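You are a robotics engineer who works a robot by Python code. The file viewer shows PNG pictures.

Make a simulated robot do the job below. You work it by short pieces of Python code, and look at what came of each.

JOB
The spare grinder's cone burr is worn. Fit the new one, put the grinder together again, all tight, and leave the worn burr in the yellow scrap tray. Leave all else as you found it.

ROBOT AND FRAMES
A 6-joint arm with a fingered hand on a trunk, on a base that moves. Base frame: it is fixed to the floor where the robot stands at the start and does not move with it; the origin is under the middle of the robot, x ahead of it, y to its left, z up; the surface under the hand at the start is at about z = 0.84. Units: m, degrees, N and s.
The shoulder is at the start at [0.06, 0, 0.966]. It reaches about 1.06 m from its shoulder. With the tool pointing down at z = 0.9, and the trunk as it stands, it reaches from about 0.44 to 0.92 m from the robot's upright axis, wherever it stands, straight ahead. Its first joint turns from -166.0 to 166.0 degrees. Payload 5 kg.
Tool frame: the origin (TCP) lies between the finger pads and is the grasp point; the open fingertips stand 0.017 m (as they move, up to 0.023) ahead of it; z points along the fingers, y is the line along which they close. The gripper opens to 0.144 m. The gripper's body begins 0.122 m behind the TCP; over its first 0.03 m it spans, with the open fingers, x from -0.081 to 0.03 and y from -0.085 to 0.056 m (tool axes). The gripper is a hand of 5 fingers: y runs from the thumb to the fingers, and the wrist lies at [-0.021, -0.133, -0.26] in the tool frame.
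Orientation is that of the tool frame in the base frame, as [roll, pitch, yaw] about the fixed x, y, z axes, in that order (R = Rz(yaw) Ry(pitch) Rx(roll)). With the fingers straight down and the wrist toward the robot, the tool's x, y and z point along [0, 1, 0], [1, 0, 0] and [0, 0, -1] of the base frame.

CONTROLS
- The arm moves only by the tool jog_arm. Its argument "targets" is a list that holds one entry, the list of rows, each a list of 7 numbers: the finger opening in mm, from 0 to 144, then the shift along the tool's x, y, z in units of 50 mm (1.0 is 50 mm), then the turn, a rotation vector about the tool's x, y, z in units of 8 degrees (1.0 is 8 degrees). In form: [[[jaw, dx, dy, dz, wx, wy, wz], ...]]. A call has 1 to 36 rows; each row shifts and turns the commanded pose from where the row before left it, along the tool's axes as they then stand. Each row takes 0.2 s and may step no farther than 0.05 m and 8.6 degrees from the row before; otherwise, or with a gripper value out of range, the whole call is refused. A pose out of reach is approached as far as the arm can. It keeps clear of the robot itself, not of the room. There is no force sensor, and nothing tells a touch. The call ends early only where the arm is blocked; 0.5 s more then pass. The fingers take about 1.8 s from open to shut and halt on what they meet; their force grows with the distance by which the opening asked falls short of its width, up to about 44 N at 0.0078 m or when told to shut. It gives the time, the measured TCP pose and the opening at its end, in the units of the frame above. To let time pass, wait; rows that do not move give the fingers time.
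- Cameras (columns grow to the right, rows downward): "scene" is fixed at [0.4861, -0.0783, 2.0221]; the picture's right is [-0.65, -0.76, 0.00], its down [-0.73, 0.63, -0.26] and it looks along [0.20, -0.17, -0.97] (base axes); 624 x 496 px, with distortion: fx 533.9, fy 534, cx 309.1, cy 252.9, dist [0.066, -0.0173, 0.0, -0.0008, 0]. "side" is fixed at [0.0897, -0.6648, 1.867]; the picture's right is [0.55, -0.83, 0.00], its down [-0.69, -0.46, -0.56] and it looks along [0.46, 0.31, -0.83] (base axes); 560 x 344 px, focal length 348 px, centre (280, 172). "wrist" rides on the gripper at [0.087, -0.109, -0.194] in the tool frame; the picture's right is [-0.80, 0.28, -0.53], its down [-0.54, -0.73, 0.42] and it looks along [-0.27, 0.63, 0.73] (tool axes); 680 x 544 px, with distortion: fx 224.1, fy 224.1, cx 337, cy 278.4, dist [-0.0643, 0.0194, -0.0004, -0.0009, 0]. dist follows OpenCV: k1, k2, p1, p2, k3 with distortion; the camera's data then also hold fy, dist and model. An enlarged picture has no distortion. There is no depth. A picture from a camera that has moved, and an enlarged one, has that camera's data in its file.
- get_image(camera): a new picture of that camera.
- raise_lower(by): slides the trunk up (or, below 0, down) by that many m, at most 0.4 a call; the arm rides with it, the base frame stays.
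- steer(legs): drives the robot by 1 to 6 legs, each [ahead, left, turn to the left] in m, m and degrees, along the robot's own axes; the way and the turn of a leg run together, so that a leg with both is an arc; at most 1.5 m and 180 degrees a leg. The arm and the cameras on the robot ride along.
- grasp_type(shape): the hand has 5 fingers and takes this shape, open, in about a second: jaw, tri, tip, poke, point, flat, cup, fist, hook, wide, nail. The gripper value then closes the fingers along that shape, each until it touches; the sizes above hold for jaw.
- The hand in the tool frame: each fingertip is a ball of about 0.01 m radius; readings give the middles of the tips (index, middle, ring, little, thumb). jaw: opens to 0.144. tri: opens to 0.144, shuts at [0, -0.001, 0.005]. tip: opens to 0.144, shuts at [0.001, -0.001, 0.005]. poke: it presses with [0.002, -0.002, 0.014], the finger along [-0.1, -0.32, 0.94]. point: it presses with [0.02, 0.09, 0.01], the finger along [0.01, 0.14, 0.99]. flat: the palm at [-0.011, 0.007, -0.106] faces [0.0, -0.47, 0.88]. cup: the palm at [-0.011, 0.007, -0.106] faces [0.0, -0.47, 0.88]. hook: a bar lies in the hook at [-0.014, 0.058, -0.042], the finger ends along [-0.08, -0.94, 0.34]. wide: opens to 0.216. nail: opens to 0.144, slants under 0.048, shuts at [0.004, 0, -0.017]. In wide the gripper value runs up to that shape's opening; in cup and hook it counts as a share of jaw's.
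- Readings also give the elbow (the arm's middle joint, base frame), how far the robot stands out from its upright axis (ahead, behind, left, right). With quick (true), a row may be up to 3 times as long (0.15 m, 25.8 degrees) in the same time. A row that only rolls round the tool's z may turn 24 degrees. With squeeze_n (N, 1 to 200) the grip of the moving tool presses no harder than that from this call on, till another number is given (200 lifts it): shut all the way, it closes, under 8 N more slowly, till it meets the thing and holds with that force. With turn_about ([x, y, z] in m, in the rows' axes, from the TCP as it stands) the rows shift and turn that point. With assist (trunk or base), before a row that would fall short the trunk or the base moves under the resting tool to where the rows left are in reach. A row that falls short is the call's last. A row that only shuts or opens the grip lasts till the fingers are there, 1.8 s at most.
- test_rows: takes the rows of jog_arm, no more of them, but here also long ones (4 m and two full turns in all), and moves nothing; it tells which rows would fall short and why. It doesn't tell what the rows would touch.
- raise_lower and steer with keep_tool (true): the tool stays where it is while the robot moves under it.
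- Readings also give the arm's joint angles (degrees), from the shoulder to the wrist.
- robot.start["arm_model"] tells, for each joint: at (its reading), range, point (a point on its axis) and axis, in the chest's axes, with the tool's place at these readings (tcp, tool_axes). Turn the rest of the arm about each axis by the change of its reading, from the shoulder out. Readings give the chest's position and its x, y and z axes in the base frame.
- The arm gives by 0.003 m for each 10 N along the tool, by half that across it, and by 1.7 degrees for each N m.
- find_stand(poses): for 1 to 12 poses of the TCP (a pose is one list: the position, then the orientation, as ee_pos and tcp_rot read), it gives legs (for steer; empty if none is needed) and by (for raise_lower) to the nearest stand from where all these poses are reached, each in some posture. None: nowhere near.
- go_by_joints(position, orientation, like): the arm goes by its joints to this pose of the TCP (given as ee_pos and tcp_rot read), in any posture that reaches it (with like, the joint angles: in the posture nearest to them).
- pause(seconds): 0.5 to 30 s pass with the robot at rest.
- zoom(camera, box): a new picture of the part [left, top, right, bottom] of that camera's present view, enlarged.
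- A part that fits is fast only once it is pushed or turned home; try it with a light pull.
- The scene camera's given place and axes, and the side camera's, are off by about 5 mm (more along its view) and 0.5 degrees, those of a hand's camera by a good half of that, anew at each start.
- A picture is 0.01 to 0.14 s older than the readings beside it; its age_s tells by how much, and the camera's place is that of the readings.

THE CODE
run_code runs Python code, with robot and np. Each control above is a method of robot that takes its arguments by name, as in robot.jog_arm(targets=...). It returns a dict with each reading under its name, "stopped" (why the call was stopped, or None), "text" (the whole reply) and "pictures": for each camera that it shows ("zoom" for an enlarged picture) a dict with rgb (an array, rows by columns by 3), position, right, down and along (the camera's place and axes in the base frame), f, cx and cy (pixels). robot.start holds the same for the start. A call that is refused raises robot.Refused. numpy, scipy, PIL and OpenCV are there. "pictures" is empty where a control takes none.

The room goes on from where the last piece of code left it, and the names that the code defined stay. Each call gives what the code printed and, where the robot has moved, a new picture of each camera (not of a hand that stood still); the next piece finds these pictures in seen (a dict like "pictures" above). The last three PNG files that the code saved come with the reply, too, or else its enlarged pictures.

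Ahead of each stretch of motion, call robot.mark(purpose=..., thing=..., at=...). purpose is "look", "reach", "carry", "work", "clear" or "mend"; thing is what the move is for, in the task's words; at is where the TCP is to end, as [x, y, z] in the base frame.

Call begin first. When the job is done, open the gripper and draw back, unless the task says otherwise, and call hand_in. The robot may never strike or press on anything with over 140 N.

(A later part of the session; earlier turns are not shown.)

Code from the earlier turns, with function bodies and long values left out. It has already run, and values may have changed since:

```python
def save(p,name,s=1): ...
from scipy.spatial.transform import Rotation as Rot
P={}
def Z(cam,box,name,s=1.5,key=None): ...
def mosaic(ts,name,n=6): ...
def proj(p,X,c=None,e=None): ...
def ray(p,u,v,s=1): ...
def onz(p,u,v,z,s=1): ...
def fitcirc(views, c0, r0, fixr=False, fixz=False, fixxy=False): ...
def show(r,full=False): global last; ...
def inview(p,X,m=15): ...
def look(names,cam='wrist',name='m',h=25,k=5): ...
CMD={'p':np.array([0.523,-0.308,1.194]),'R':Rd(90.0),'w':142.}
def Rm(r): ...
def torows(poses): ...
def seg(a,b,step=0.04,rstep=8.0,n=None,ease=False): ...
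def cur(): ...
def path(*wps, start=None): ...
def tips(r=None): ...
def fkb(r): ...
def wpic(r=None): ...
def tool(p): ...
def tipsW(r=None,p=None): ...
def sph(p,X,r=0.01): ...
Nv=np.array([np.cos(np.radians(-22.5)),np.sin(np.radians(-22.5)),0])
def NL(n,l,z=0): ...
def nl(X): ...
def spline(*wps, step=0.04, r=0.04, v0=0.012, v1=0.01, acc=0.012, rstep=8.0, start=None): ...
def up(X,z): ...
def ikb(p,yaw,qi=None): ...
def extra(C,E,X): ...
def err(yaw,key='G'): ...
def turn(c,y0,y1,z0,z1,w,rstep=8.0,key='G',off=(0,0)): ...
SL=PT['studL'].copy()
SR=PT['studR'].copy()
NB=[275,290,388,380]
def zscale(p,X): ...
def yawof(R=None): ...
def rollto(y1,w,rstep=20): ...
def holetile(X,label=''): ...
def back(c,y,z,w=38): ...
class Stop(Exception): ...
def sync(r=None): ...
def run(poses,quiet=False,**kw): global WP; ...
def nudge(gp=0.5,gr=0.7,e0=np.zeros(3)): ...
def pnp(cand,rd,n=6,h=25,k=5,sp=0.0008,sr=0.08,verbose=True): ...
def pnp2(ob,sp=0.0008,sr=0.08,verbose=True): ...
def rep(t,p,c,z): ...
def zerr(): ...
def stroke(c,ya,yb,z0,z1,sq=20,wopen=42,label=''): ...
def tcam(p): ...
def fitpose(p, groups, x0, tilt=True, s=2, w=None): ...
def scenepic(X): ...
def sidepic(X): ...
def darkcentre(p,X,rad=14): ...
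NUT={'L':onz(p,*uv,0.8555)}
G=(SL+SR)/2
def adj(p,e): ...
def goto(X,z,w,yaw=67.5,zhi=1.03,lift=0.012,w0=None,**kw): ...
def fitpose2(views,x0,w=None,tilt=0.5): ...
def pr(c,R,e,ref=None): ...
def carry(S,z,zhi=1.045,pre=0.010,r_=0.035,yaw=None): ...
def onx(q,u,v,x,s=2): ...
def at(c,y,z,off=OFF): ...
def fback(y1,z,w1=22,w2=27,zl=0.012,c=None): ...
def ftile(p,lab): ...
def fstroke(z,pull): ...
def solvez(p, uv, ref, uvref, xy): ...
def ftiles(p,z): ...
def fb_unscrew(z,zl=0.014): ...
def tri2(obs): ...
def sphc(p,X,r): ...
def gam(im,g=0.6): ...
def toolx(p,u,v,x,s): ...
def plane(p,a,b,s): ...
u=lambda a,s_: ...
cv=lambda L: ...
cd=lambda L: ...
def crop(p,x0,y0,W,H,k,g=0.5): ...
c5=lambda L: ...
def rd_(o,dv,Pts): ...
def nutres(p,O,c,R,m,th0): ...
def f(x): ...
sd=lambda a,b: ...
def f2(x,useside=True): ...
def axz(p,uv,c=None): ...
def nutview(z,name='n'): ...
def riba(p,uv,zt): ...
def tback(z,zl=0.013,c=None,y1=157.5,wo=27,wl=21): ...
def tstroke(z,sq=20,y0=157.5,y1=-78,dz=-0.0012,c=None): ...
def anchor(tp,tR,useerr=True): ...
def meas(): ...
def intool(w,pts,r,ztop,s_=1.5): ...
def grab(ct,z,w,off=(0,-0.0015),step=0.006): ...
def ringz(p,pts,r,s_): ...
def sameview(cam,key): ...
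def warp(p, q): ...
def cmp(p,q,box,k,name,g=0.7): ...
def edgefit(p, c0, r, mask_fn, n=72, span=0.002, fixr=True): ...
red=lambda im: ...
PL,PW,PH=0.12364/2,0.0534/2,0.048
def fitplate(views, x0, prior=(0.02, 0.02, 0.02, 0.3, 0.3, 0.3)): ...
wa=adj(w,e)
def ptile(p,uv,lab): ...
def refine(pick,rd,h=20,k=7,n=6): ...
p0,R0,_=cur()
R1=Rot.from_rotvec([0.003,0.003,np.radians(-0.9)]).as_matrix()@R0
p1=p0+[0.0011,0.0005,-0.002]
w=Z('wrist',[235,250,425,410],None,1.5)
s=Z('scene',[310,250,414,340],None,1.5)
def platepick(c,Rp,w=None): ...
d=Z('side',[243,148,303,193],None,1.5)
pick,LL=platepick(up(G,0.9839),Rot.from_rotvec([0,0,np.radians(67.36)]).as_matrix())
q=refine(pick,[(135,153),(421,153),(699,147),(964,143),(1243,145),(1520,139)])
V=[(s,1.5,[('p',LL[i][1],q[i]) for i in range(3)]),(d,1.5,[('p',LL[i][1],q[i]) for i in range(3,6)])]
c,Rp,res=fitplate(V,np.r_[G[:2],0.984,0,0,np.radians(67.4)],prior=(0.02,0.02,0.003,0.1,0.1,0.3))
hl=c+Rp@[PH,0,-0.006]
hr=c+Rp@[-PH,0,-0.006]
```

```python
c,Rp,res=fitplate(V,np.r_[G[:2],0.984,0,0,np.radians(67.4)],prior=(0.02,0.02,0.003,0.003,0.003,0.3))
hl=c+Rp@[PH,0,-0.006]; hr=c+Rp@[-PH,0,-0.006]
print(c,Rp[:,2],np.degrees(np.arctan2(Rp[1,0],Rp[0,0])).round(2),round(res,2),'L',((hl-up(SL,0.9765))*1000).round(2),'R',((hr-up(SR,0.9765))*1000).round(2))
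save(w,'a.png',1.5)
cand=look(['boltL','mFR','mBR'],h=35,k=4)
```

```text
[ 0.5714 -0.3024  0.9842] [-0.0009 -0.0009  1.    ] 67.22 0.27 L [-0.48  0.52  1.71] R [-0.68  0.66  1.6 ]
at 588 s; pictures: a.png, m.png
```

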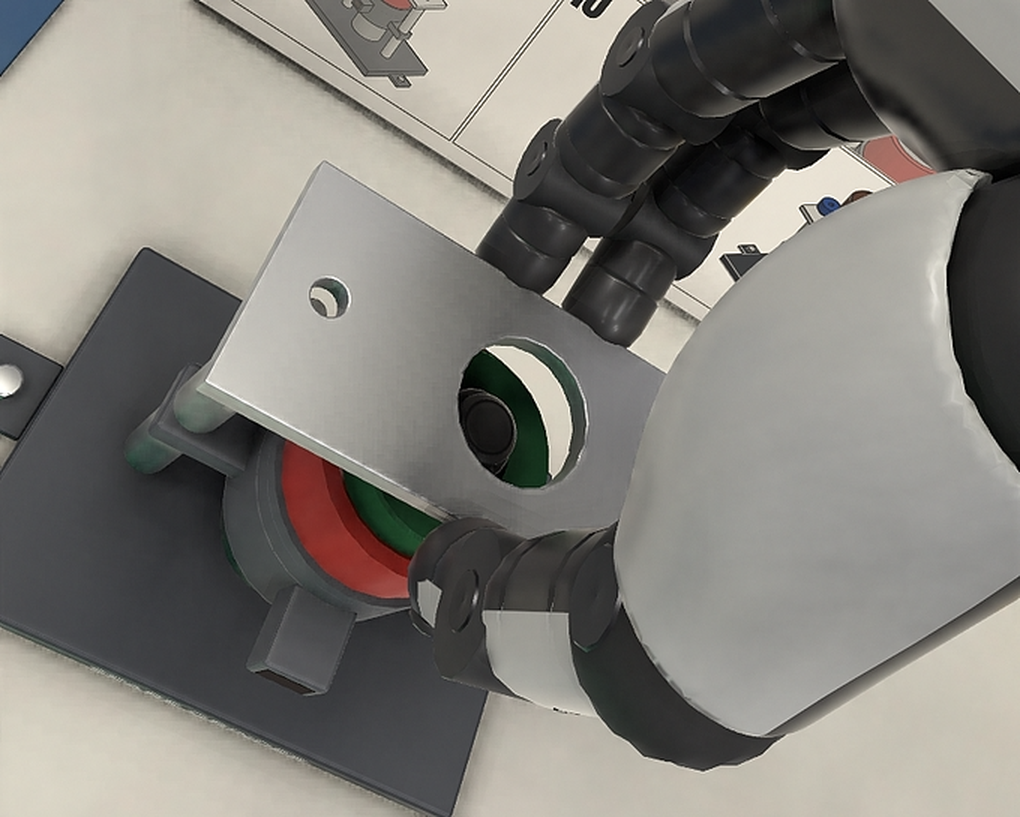

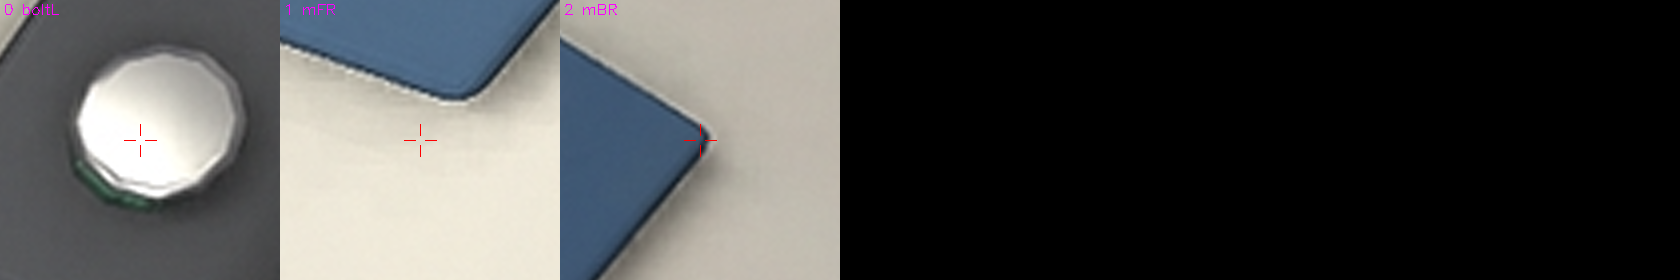

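```python
p0,R0,_=cur(); p1=p0+[0.0004,-0.0005,-0.0008]
r=run(path(dict(p=p1,n=1),dict(p=p1+[0,0,-0.0065],step=0.0018)),quiet=True)
ze=zerr(); print(ze)
if ze<0.0022:
    r=run(path(dict(p=up(p1,p0[2]-0.019),step=0.004),dict(p=up(p1,p0[2]-0.0232),step=0.002)))
    print(zerr())
w=Z('wrist',[235,250,425,410],'a',1.5); d=Z('side',[243,148,303,193],'b',1.5); s=Z('scene',[310,250,414,340],None,1.5)
```

```text
t 589.7 pos [0.5742, -0.3055, 0.9811] rot [-179.7, -0.4, 66.9] w 0.0473 stop None
   ee err [-1.6 -1.1  0.9] cam err [-1.1 -1.  -0.1] deg [ 0.07 -0.15  0.13] q [47.3, -4.9, 0.0, 111.5, 9.4, 48.1, -49.0] chest [0.1027, 0.0296, 0.9658]
0.0004259386027137666
t 591.1 pos [0.5737, -0.3048, 0.967] rot [-179.7, -0.4, 66.9] w 0.0466 stop None
   ee err [-2.1 -0.4  2.7] cam err [-0.6 -0.8  1.8] deg [ 0.09 -0.12  0.31] q [47.3, -4.3, 0.0, 113.0, 11.1, 45.9, -49.7] chest [0.1026, 0.0296, 0.9658]
tips [[12.3, 32.1, 6.7], [-11.7, 31.8, 4.6], [0.1, -38.6, 4.0]]
0.0022433872578931768
at 591 s; pictures: scene, wrist, side, a.png, b.png
```

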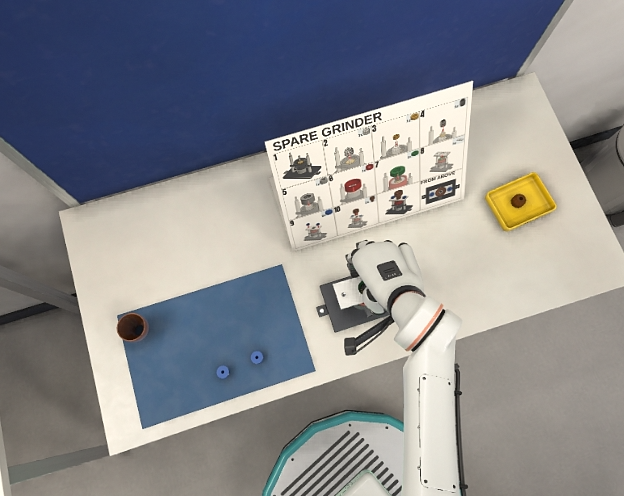

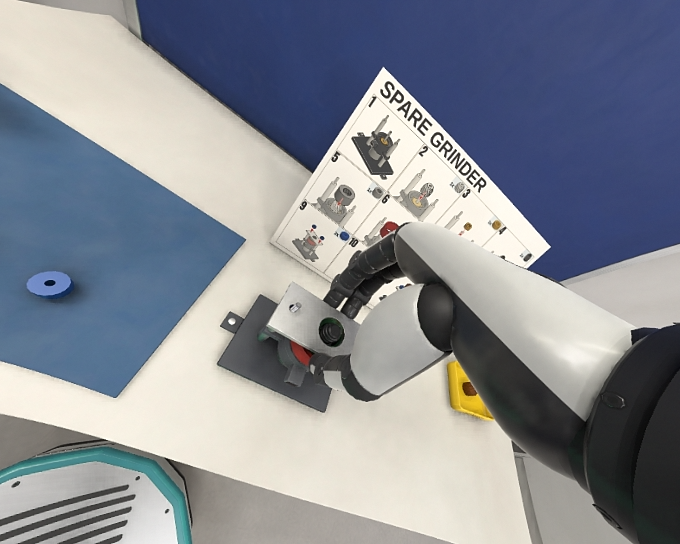

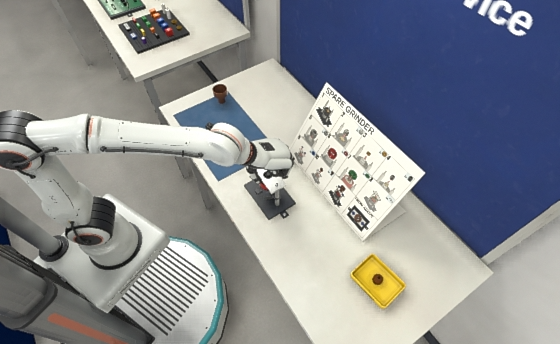

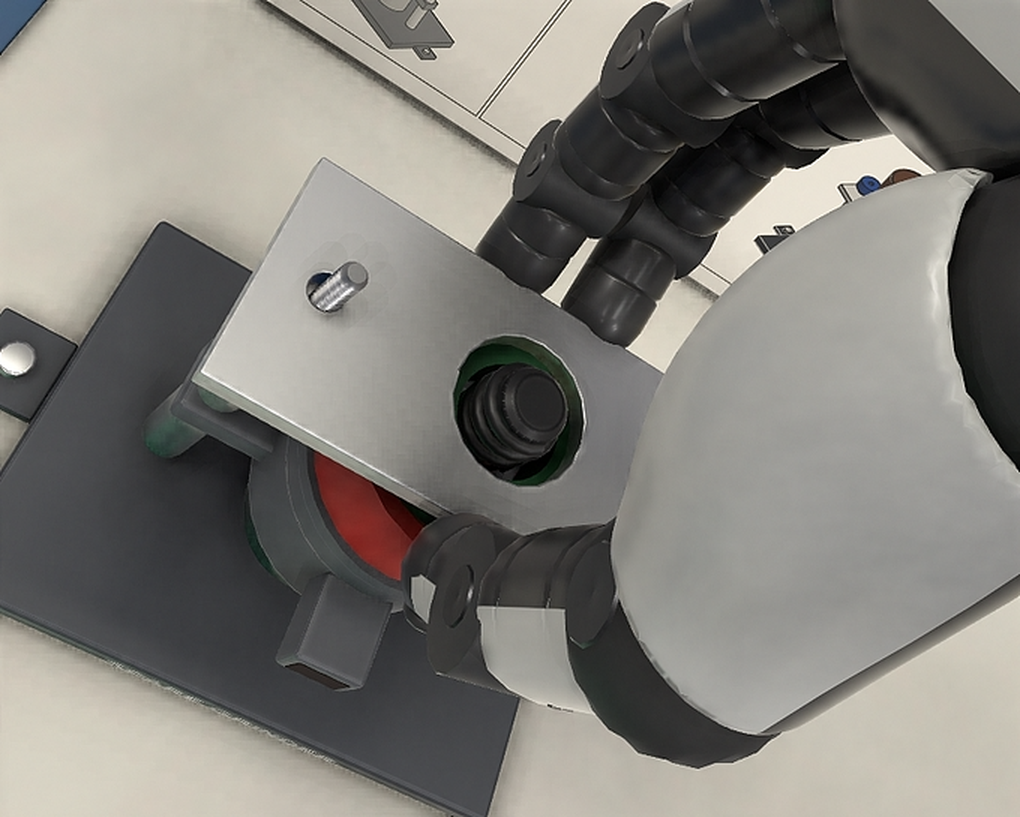

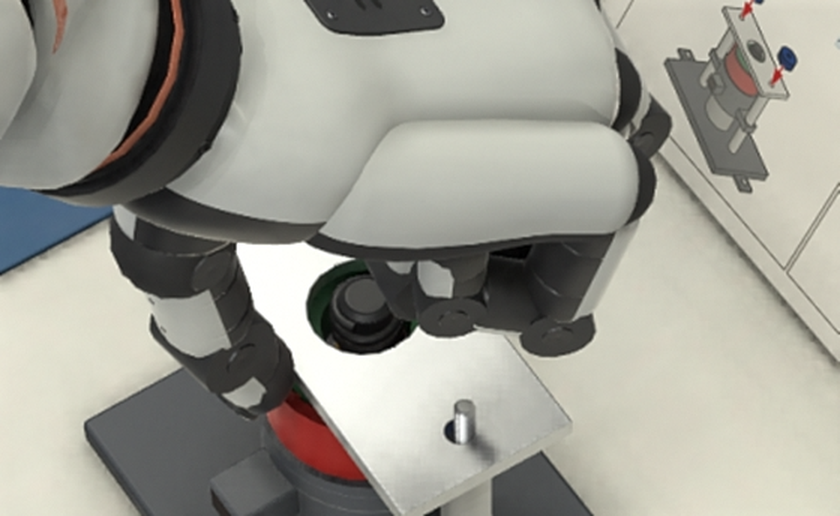

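```python
cmp(P['d1'],d,[200,170,400,344],2.7,'a'); cmp(P['s1'],s,[140,130,350,350],2.7,'b')
pick,LL=platepick(up(G,0.9623),Rot.from_rotvec([0,0,np.radians(67.36)]).as_matrix())
```

```text
at 591 s; pictures: a.png, b.png, m.png
```

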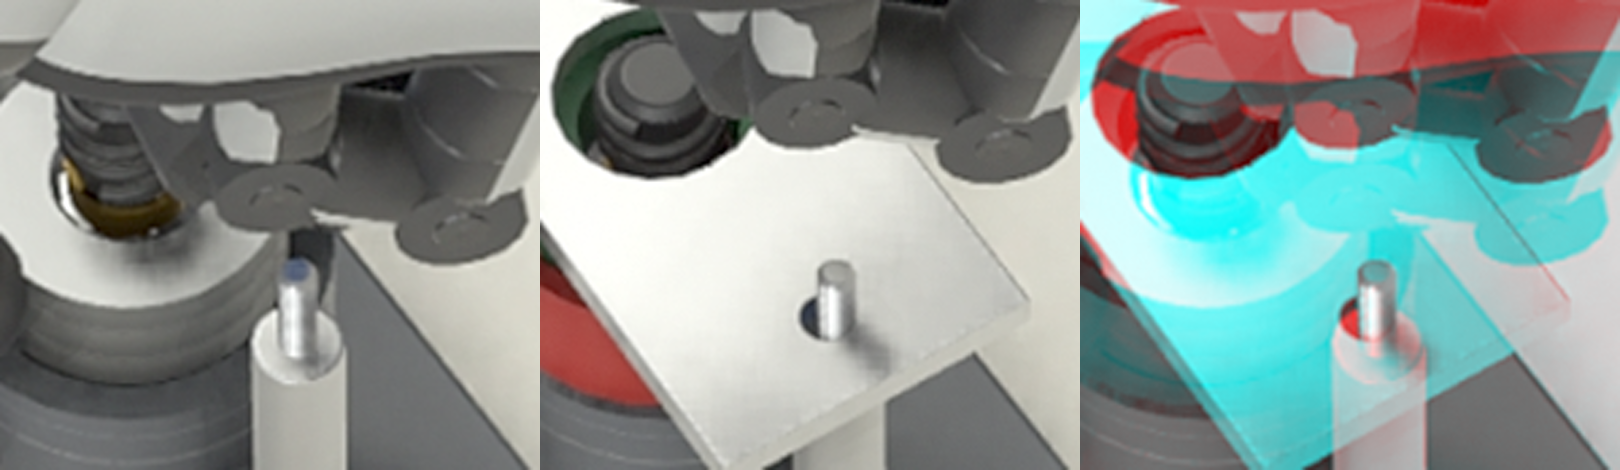

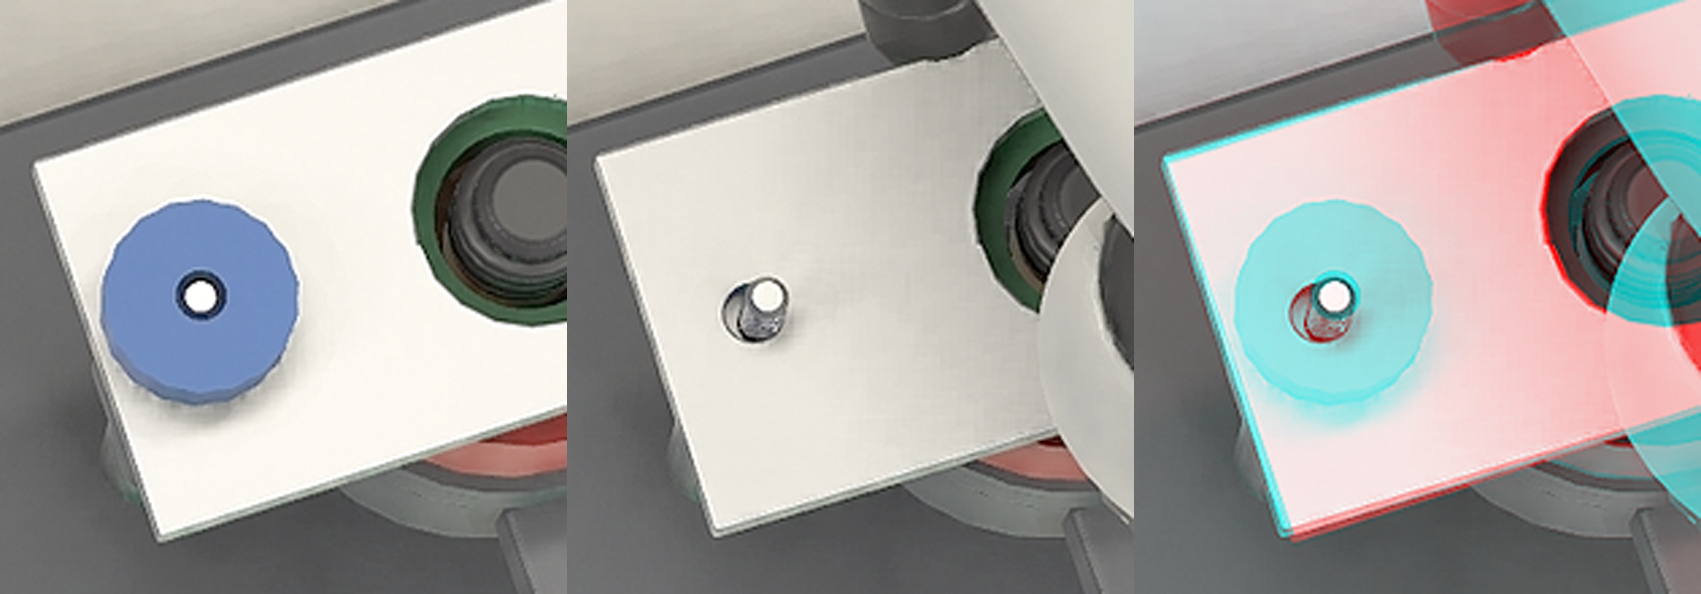

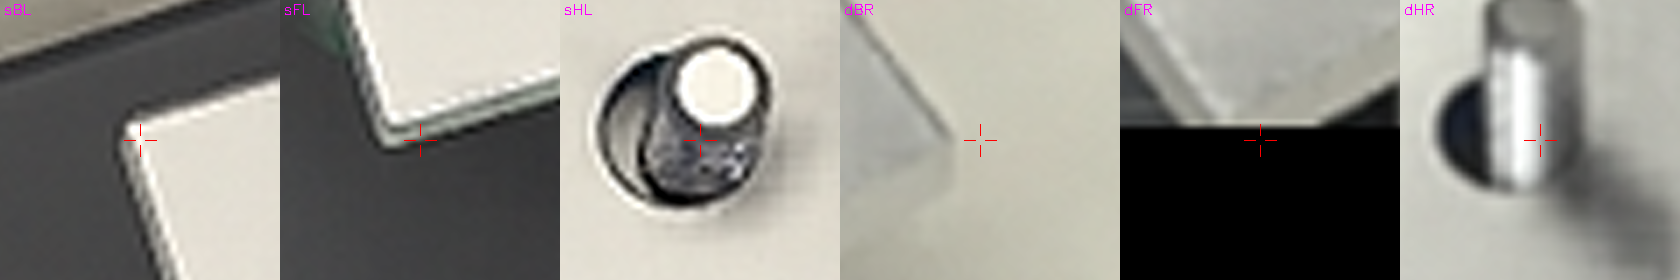

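```python
q=refine(pick,[(126,126),(394,130),(679,129),(954,142),(1230,135),(1510,132)])
V=[(s,1.5,[('p',LL[i][1],q[i]) for i in range(3)]),(d,1.5,[('p',LL[i][1],q[i]) for i in (3,5)])]
c,Rp,res=fitplate(V,np.r_[G[:2],0.9623,0,0,np.radians(67.4)],prior=(0.02,0.02,0.003,0.003,0.003,0.3))
hl=c+Rp@[PH,0,0]; hr=c+Rp@[-PH,0,0]
print(c,Rp[:,2],np.degrees(np.arctan2(Rp[1,0],Rp[0,0])).round(2),round(res,2),'L',((hl-up(SL,0.9623))*1000).round(2),'R',((hr-up(SR,0.9623))*1000).round(2))
cand=look(['studL','boltL','feed','mFR'],h=35,k=4)
sn=scenepic(np.array([0.632,-0.008,0.8555])); save(sn,'a.png',1.5)
```

```text
[ 0.572  -0.302   0.9631] [ 0.0002 -0.0006  1.    ] 66.25 0.23 L [0.87 0.6  0.78] R [-0.82  1.37  0.74]
at 591 s; pictures: m.png, a.png
```

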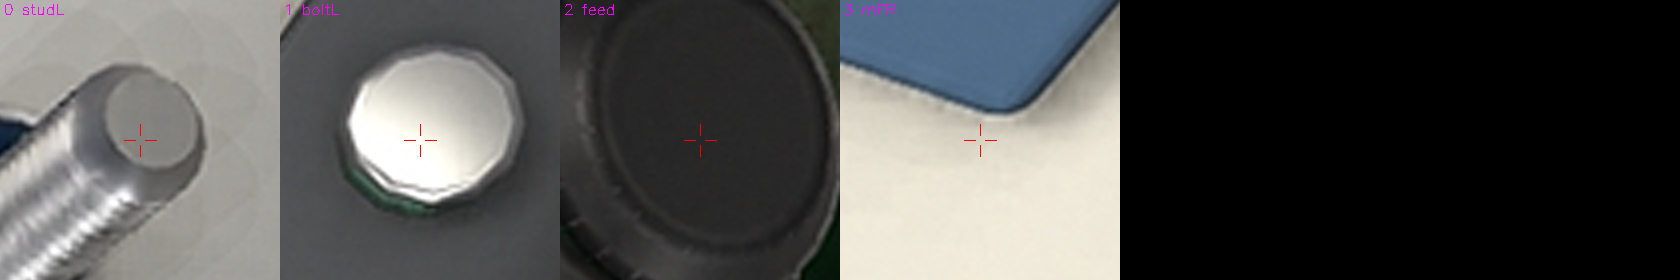

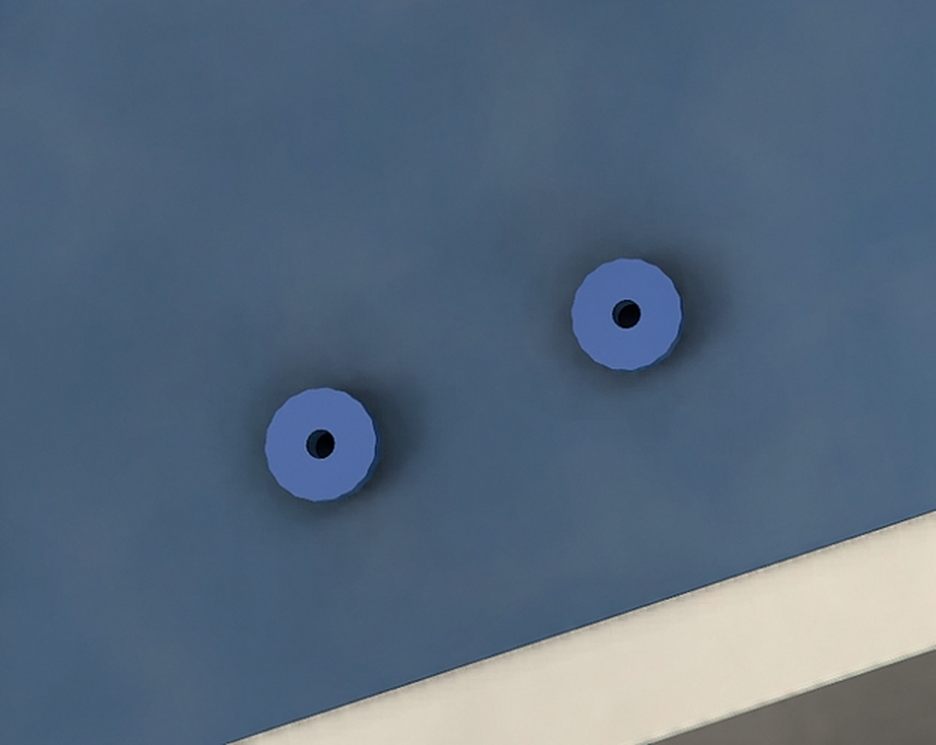

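```python
e,tp,tR=pnp(cand,[(151,119),(433,121),(711,114),(1005,121)],h=35,k=4)
NUT['L']=onz(sn,320.5,444,0.8555,1.5)[:2]; NUT['R']=onz(sn,626.5,314,0.8555,1.5)[:2]; print(NUT)
robot.mark(purpose="clear",thing="plate",at=[0.575,-0.305,1.0])
p0,R0,_=cur(); R1=Rot.from_rotvec([0,0,np.radians(0.8)]).as_matrix()@R0; p1=p0+[0,-0.0008,0.0008]
ps=[(p1,R1,0),(p1,R1,0),(p1,R1,64)]+path(dict(p=p1+[0,0,0.014],w=66,step=0.007),start=(p1,R1,64))
r=run(ps,quiet=True)
robot.mark(purpose="reach",thing="blue nut",at=[float(NUT['L'][0]),float(NUT['L'][1]),0.860])
T=NUT['L']+0.001*Nv[:2]+[0.001,-0.001]
ps=spline((up(CMD['p'],1.04),67.5,60),(up(T,0.98),67.5,42),(up(T,0.882),67.5,40),r=0.045)
r=run(ps)
w=Z('wrist',NB,'a',1.5)
s=Z('scene',[310,250,414,340],None,1.5,key='s13'); d=Z('side',[243,148,303,193],None,1.5,key='d13')
cmp(P['s1'],s,[140,110,520,350],1.6,'b')
cmp(P['d2'],d,[130,120,400,344],2.2,'c')
```

```text
pnp res 1.06 e [-0.67  0.28 -0.26] [ 0.05  0.03 -0.1 ] tool [ 0.5742 -0.3048  0.9657] err [-1.57 -0.44  1.37] [ 0.14 -0.09  0.22]
{'L': array([0.644 , 0.0294]), 'R': array([ 0.6205, -0.0448])}
t 593.3 pos [0.574, -0.3057, 0.9817] rot [-179.7, -0.3, 67.3] w 0.0648 stop None
   ee err [-1.8 -0.5  2.6] cam err [-0.7 -1.   0.9] deg [ 0.16 -0.17 -0.11] q [47.5, -4.7, 0.0, 111.3, 9.9, 48.4, -50.0] chest [0.1027, 0.0296, 0.9657]
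t 597.1 pos [0.6435, 0.0266, 0.8832] rot [-179.7, -0.3, 67.3] w 0.0415 stop None
   ee err [-2.4 -1.4  1.2] cam err [-1.2 -1.5  0.6] deg [ 0.26  0.09 -0.02] q [-4.2, -9.7, 0.0, 130.5, -41.5, 34.2, 42.7] chest [0.1029, 0.0299, 0.9654]
tips [[13.2, 31.0, 5.8], [-11.9, 31.2, 4.7], [0.0, -32.0, 4.3]]
at 597 s; pictures: scene, wrist, side, a.png, b.png, c.png
```

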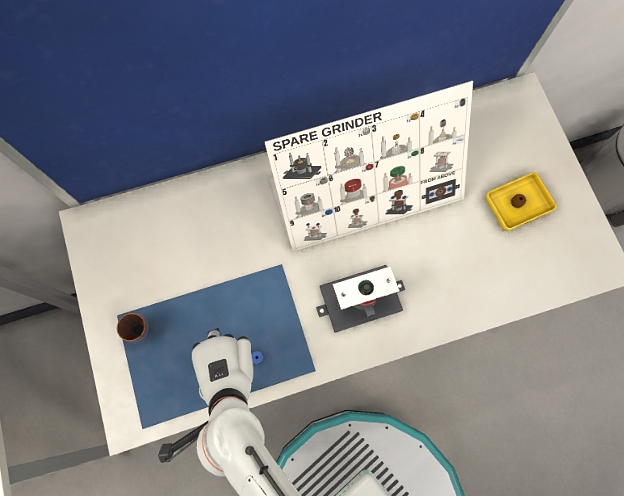

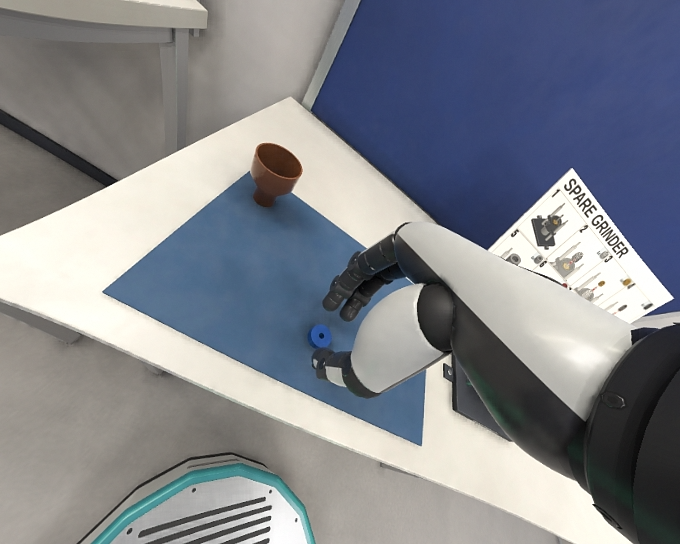

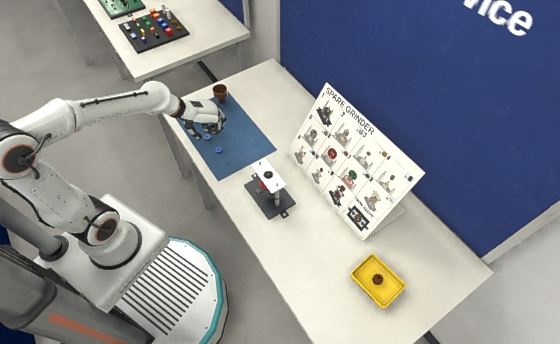

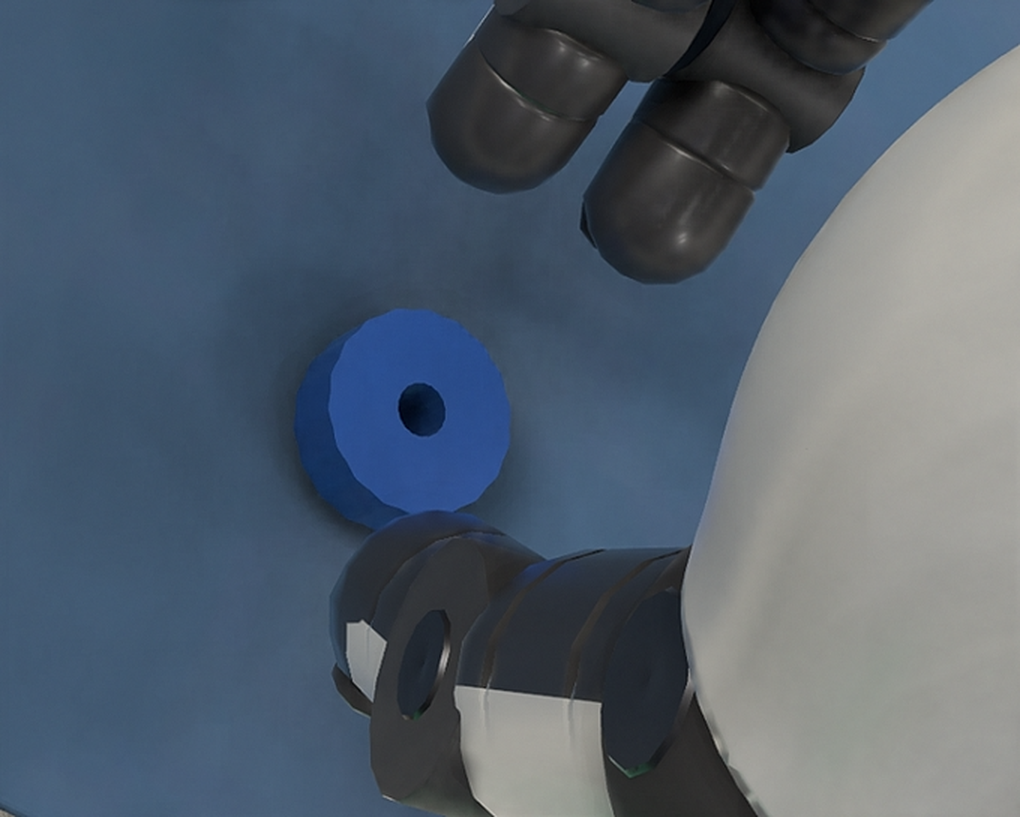

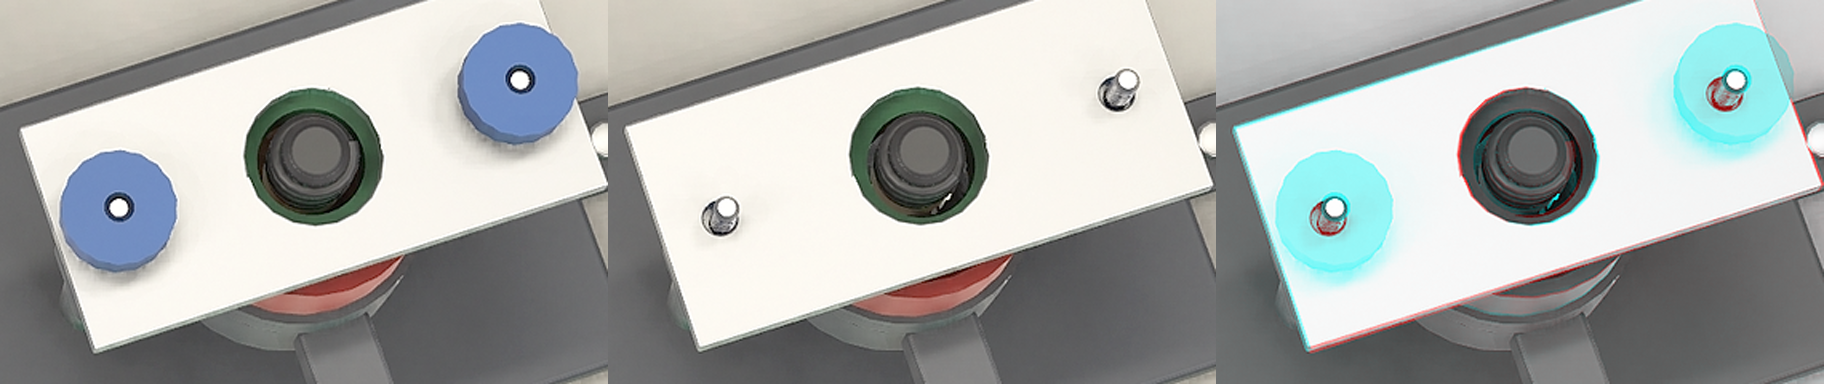

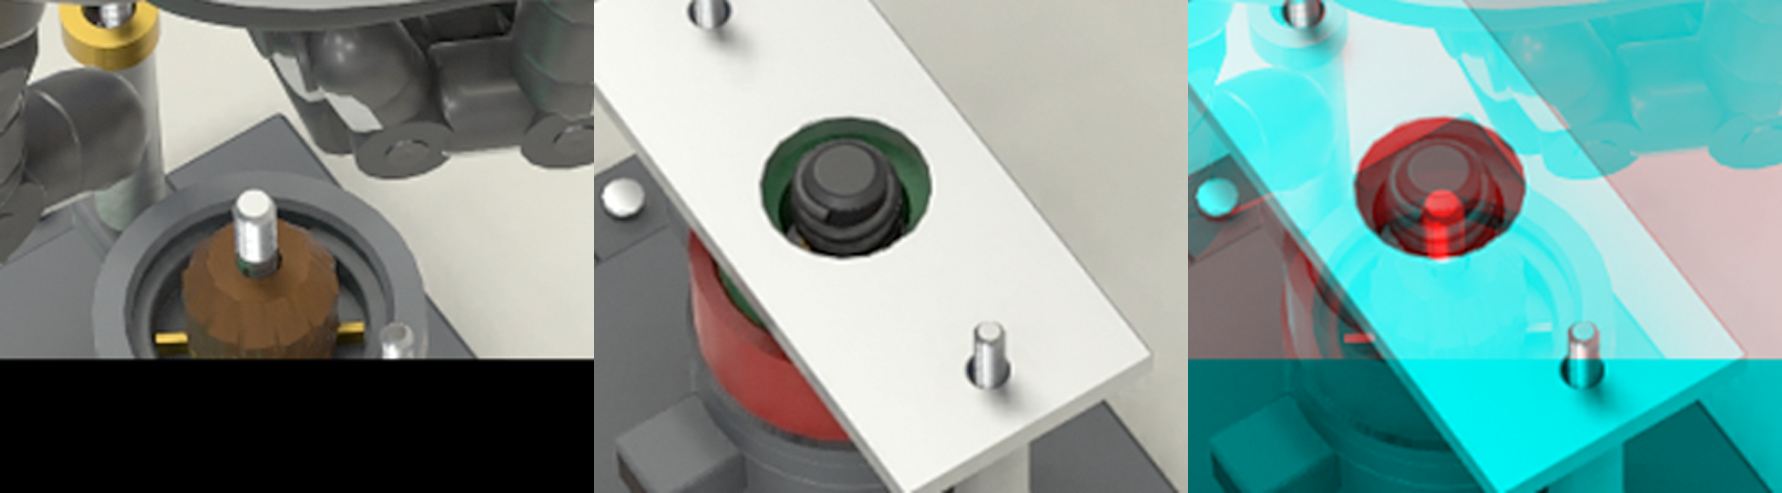

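```python
cmp(P['d0'],d,[130,120,400,344],2.2,'c')
def nutin(w,uv,dz):
    a,dd=ray(tcam(w),uv[0],uv[1],1.5); q=a+dd*(-dz-a[2])/dd[2]; return q*[1,-1,-1]
ct=nutin(w,(422,409.5),meas()[0][2]-0.8555); print(ct*1000)
outer=[(388,310),(430,310),(466,329),(496,366),(511,413),(504,463),(479,498),(384,503),(352,472),(331,425),(329,376),(347,336)]
c,r_,res=fitcirc([(tcam(w),outer,1.5)],ct*[1,-1,-1],0.013,fixz=True); print(c*1000,r_*1000,res)
r=grab(ct,0.8602,38,off=(0,-0.001),step=0.007)
w=Z('wrist',NB,'a',1.5)
```

```text
[ 1.5081 -1.1238 27.4245]
[  1.5982   1.1218 -27.4245] 13.175854132422685 0.19774364540026818
t 598.5 pos [0.6437, 0.0287, 0.8607] rot [-179.7, -0.3, 67.3] w 0.0381 stop None
   ee err [-2.6 -0.7  1.4] cam err [-2.4 -0.2  0.5] deg [ 0.32  0.16 -0.13] q [-4.6, -7.7, 0.0, 132.1, -44.8, 31.0, 48.6] chest [0.1029, 0.0299, 0.9654]
tips [[12.2, 28.1, 6.1], [-12.0, 29.4, 5.9], [-0.1, -30.3, 3.7]]
at 599 s; pictures: scene, wrist, side, c.png, a.png
```

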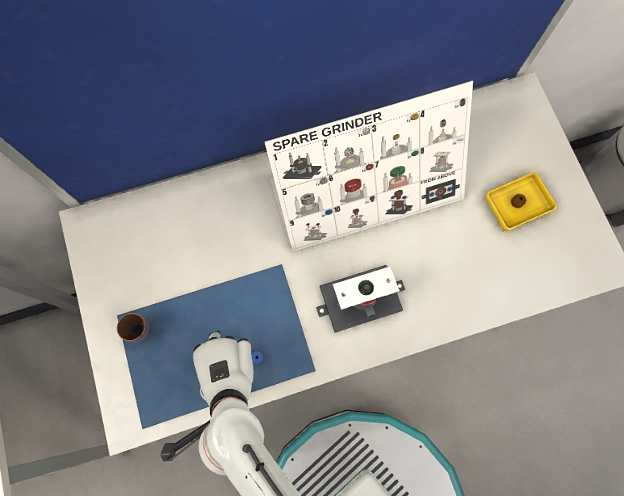

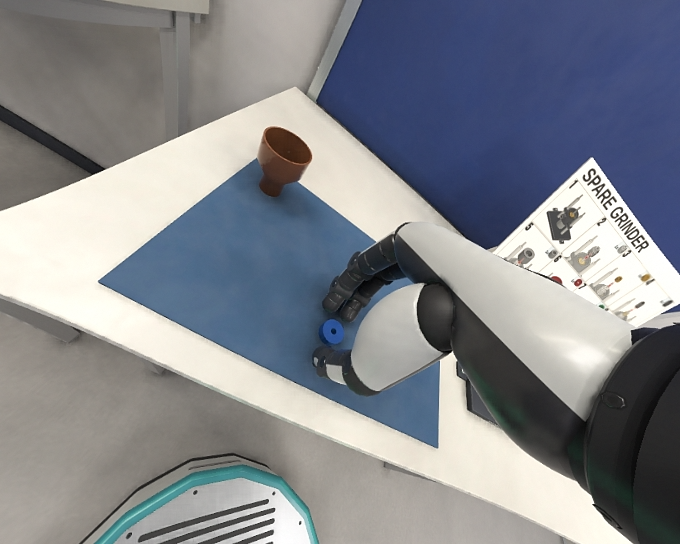

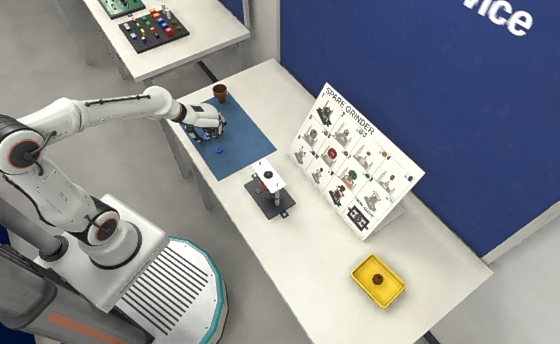

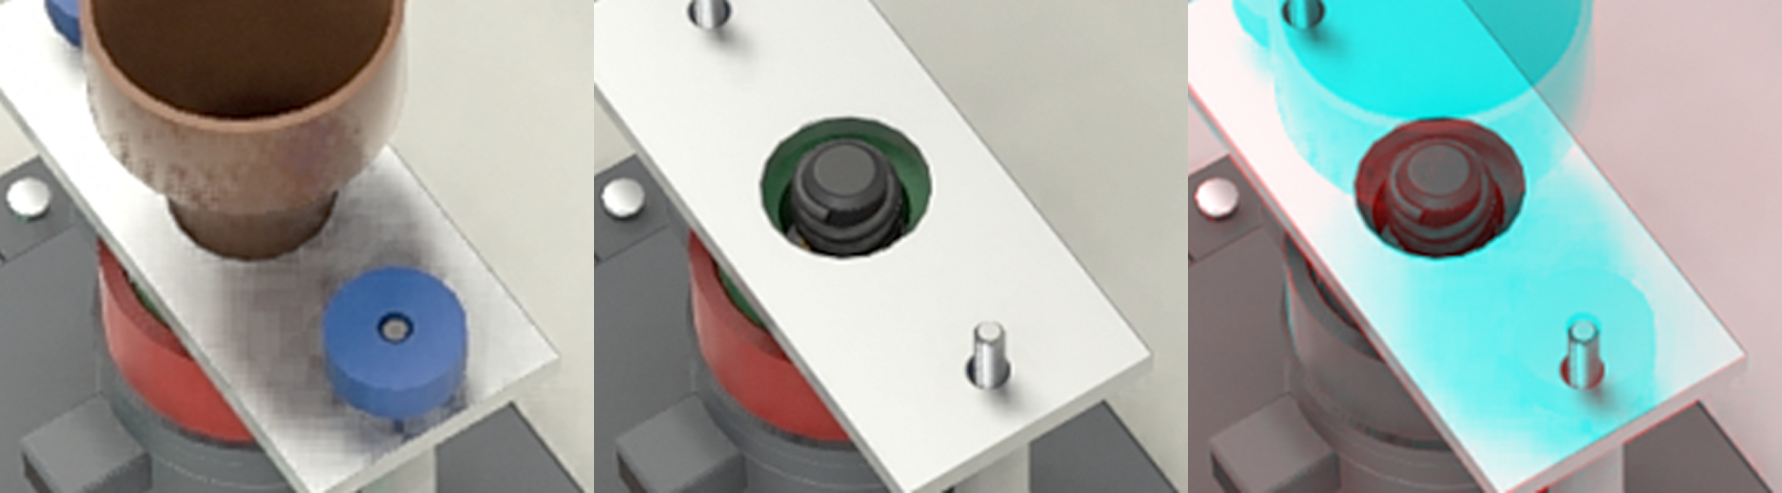

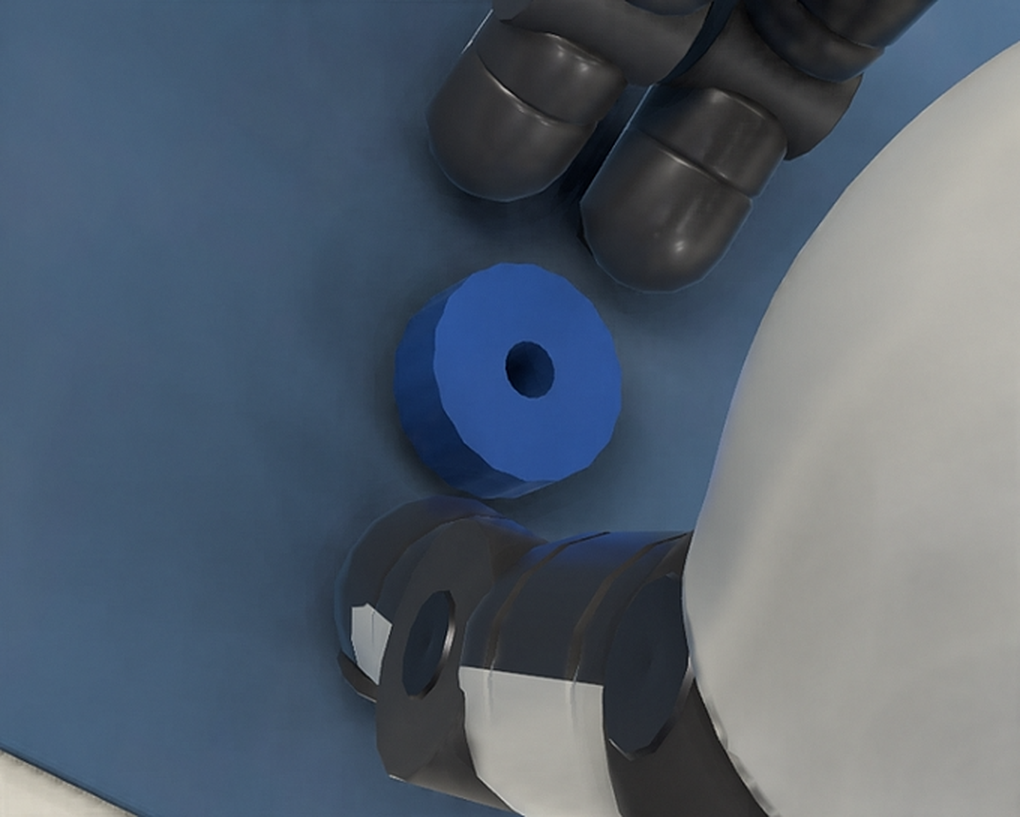

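```python
for dz in (0.004,0.005,0.006): print(dz,nutin(w,(530,369.5),dz)*1000)
p0,R0,_=cur(); p1=p0+[0,0,-0.0004]
r=run([(p1,R0,33),(p1,R0,0)],squeeze_n=12)
w=Z('wrist',NB,'a',1.5)
```

```text
0.004 [-0.3222 -1.0693  4.    ]
0.005 [-0.7767 -0.5342  5.    ]
0.006 [-1.2312  0.001   6.    ]
t 600.6 pos [0.645, 0.0284, 0.8603] rot [-179.7, -0.3, 67.3] w 0.0192 stop None
   ee err [-1.3 -1.   1.4] cam err [-2.2 -0.1  1.4] deg [ 0.32  0.12 -0.12] q [-4.6, -7.7, 0.0, 132.1, -44.8, 31.0, 48.6] chest [0.1028, 0.0299, 0.9654]
tips [[12.6, 16.6, 4.8], [-11.7, 18.8, 5.6], [-0.2, -20.4, 3.9]]
at 601 s; pictures: scene, wrist, side, a.png
```

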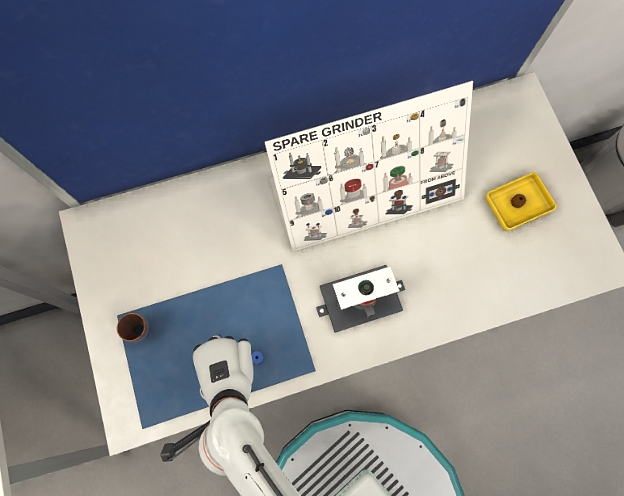

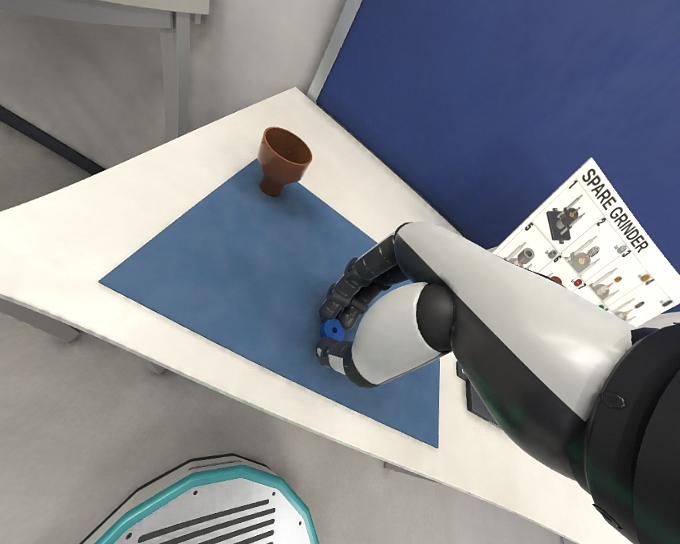

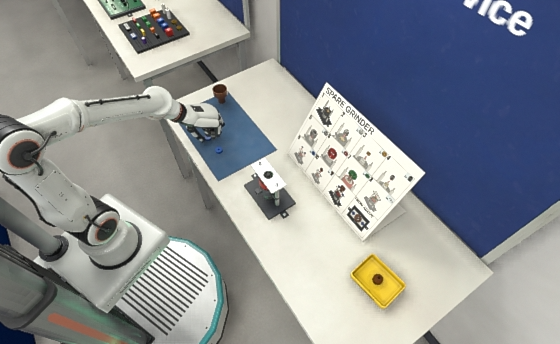

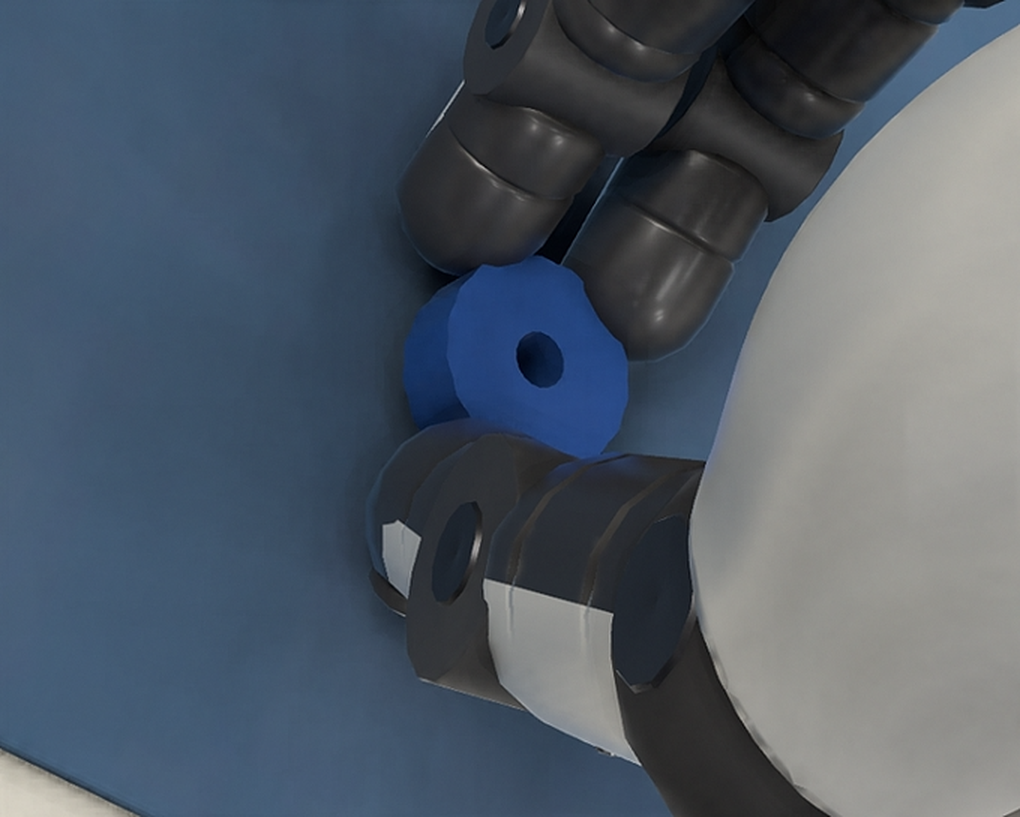

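```python
robot.mark(purpose="carry",thing="blue nut",at=[0.5904,-0.2586,0.985])
p0,R0,_=cur()
r=run(path(dict(p=p0+[0,0,0.006],step=0.003),dict(p=p0+[0,0,0.020],step=0.007)))
w=Z('wrist',NB,'a',1.5)
dd=sidepic(up(NUT['L'],0.875)); save(dd,'b.png',1.5)
```

```text
t 601.9 pos [0.6451, 0.0294, 0.8833] rot [-179.7, -0.3, 67.3] w 0.0185 stop None
   ee err [-1.2 -0.   4.4] cam err [-0.5  0.4  1.7] deg [ 0.27  0.09 -0.15] q [-4.7, -9.3, 0.0, 130.4, -42.2, 34.2, 43.9] chest [0.1029, 0.0299, 0.9654]
tips [[11.8, 15.9, 5.1], [-11.7, 17.9, 5.7], [0.6, -20.1, 4.0]]
at 602 s; pictures: scene, wrist, side, a.png, b.png
```

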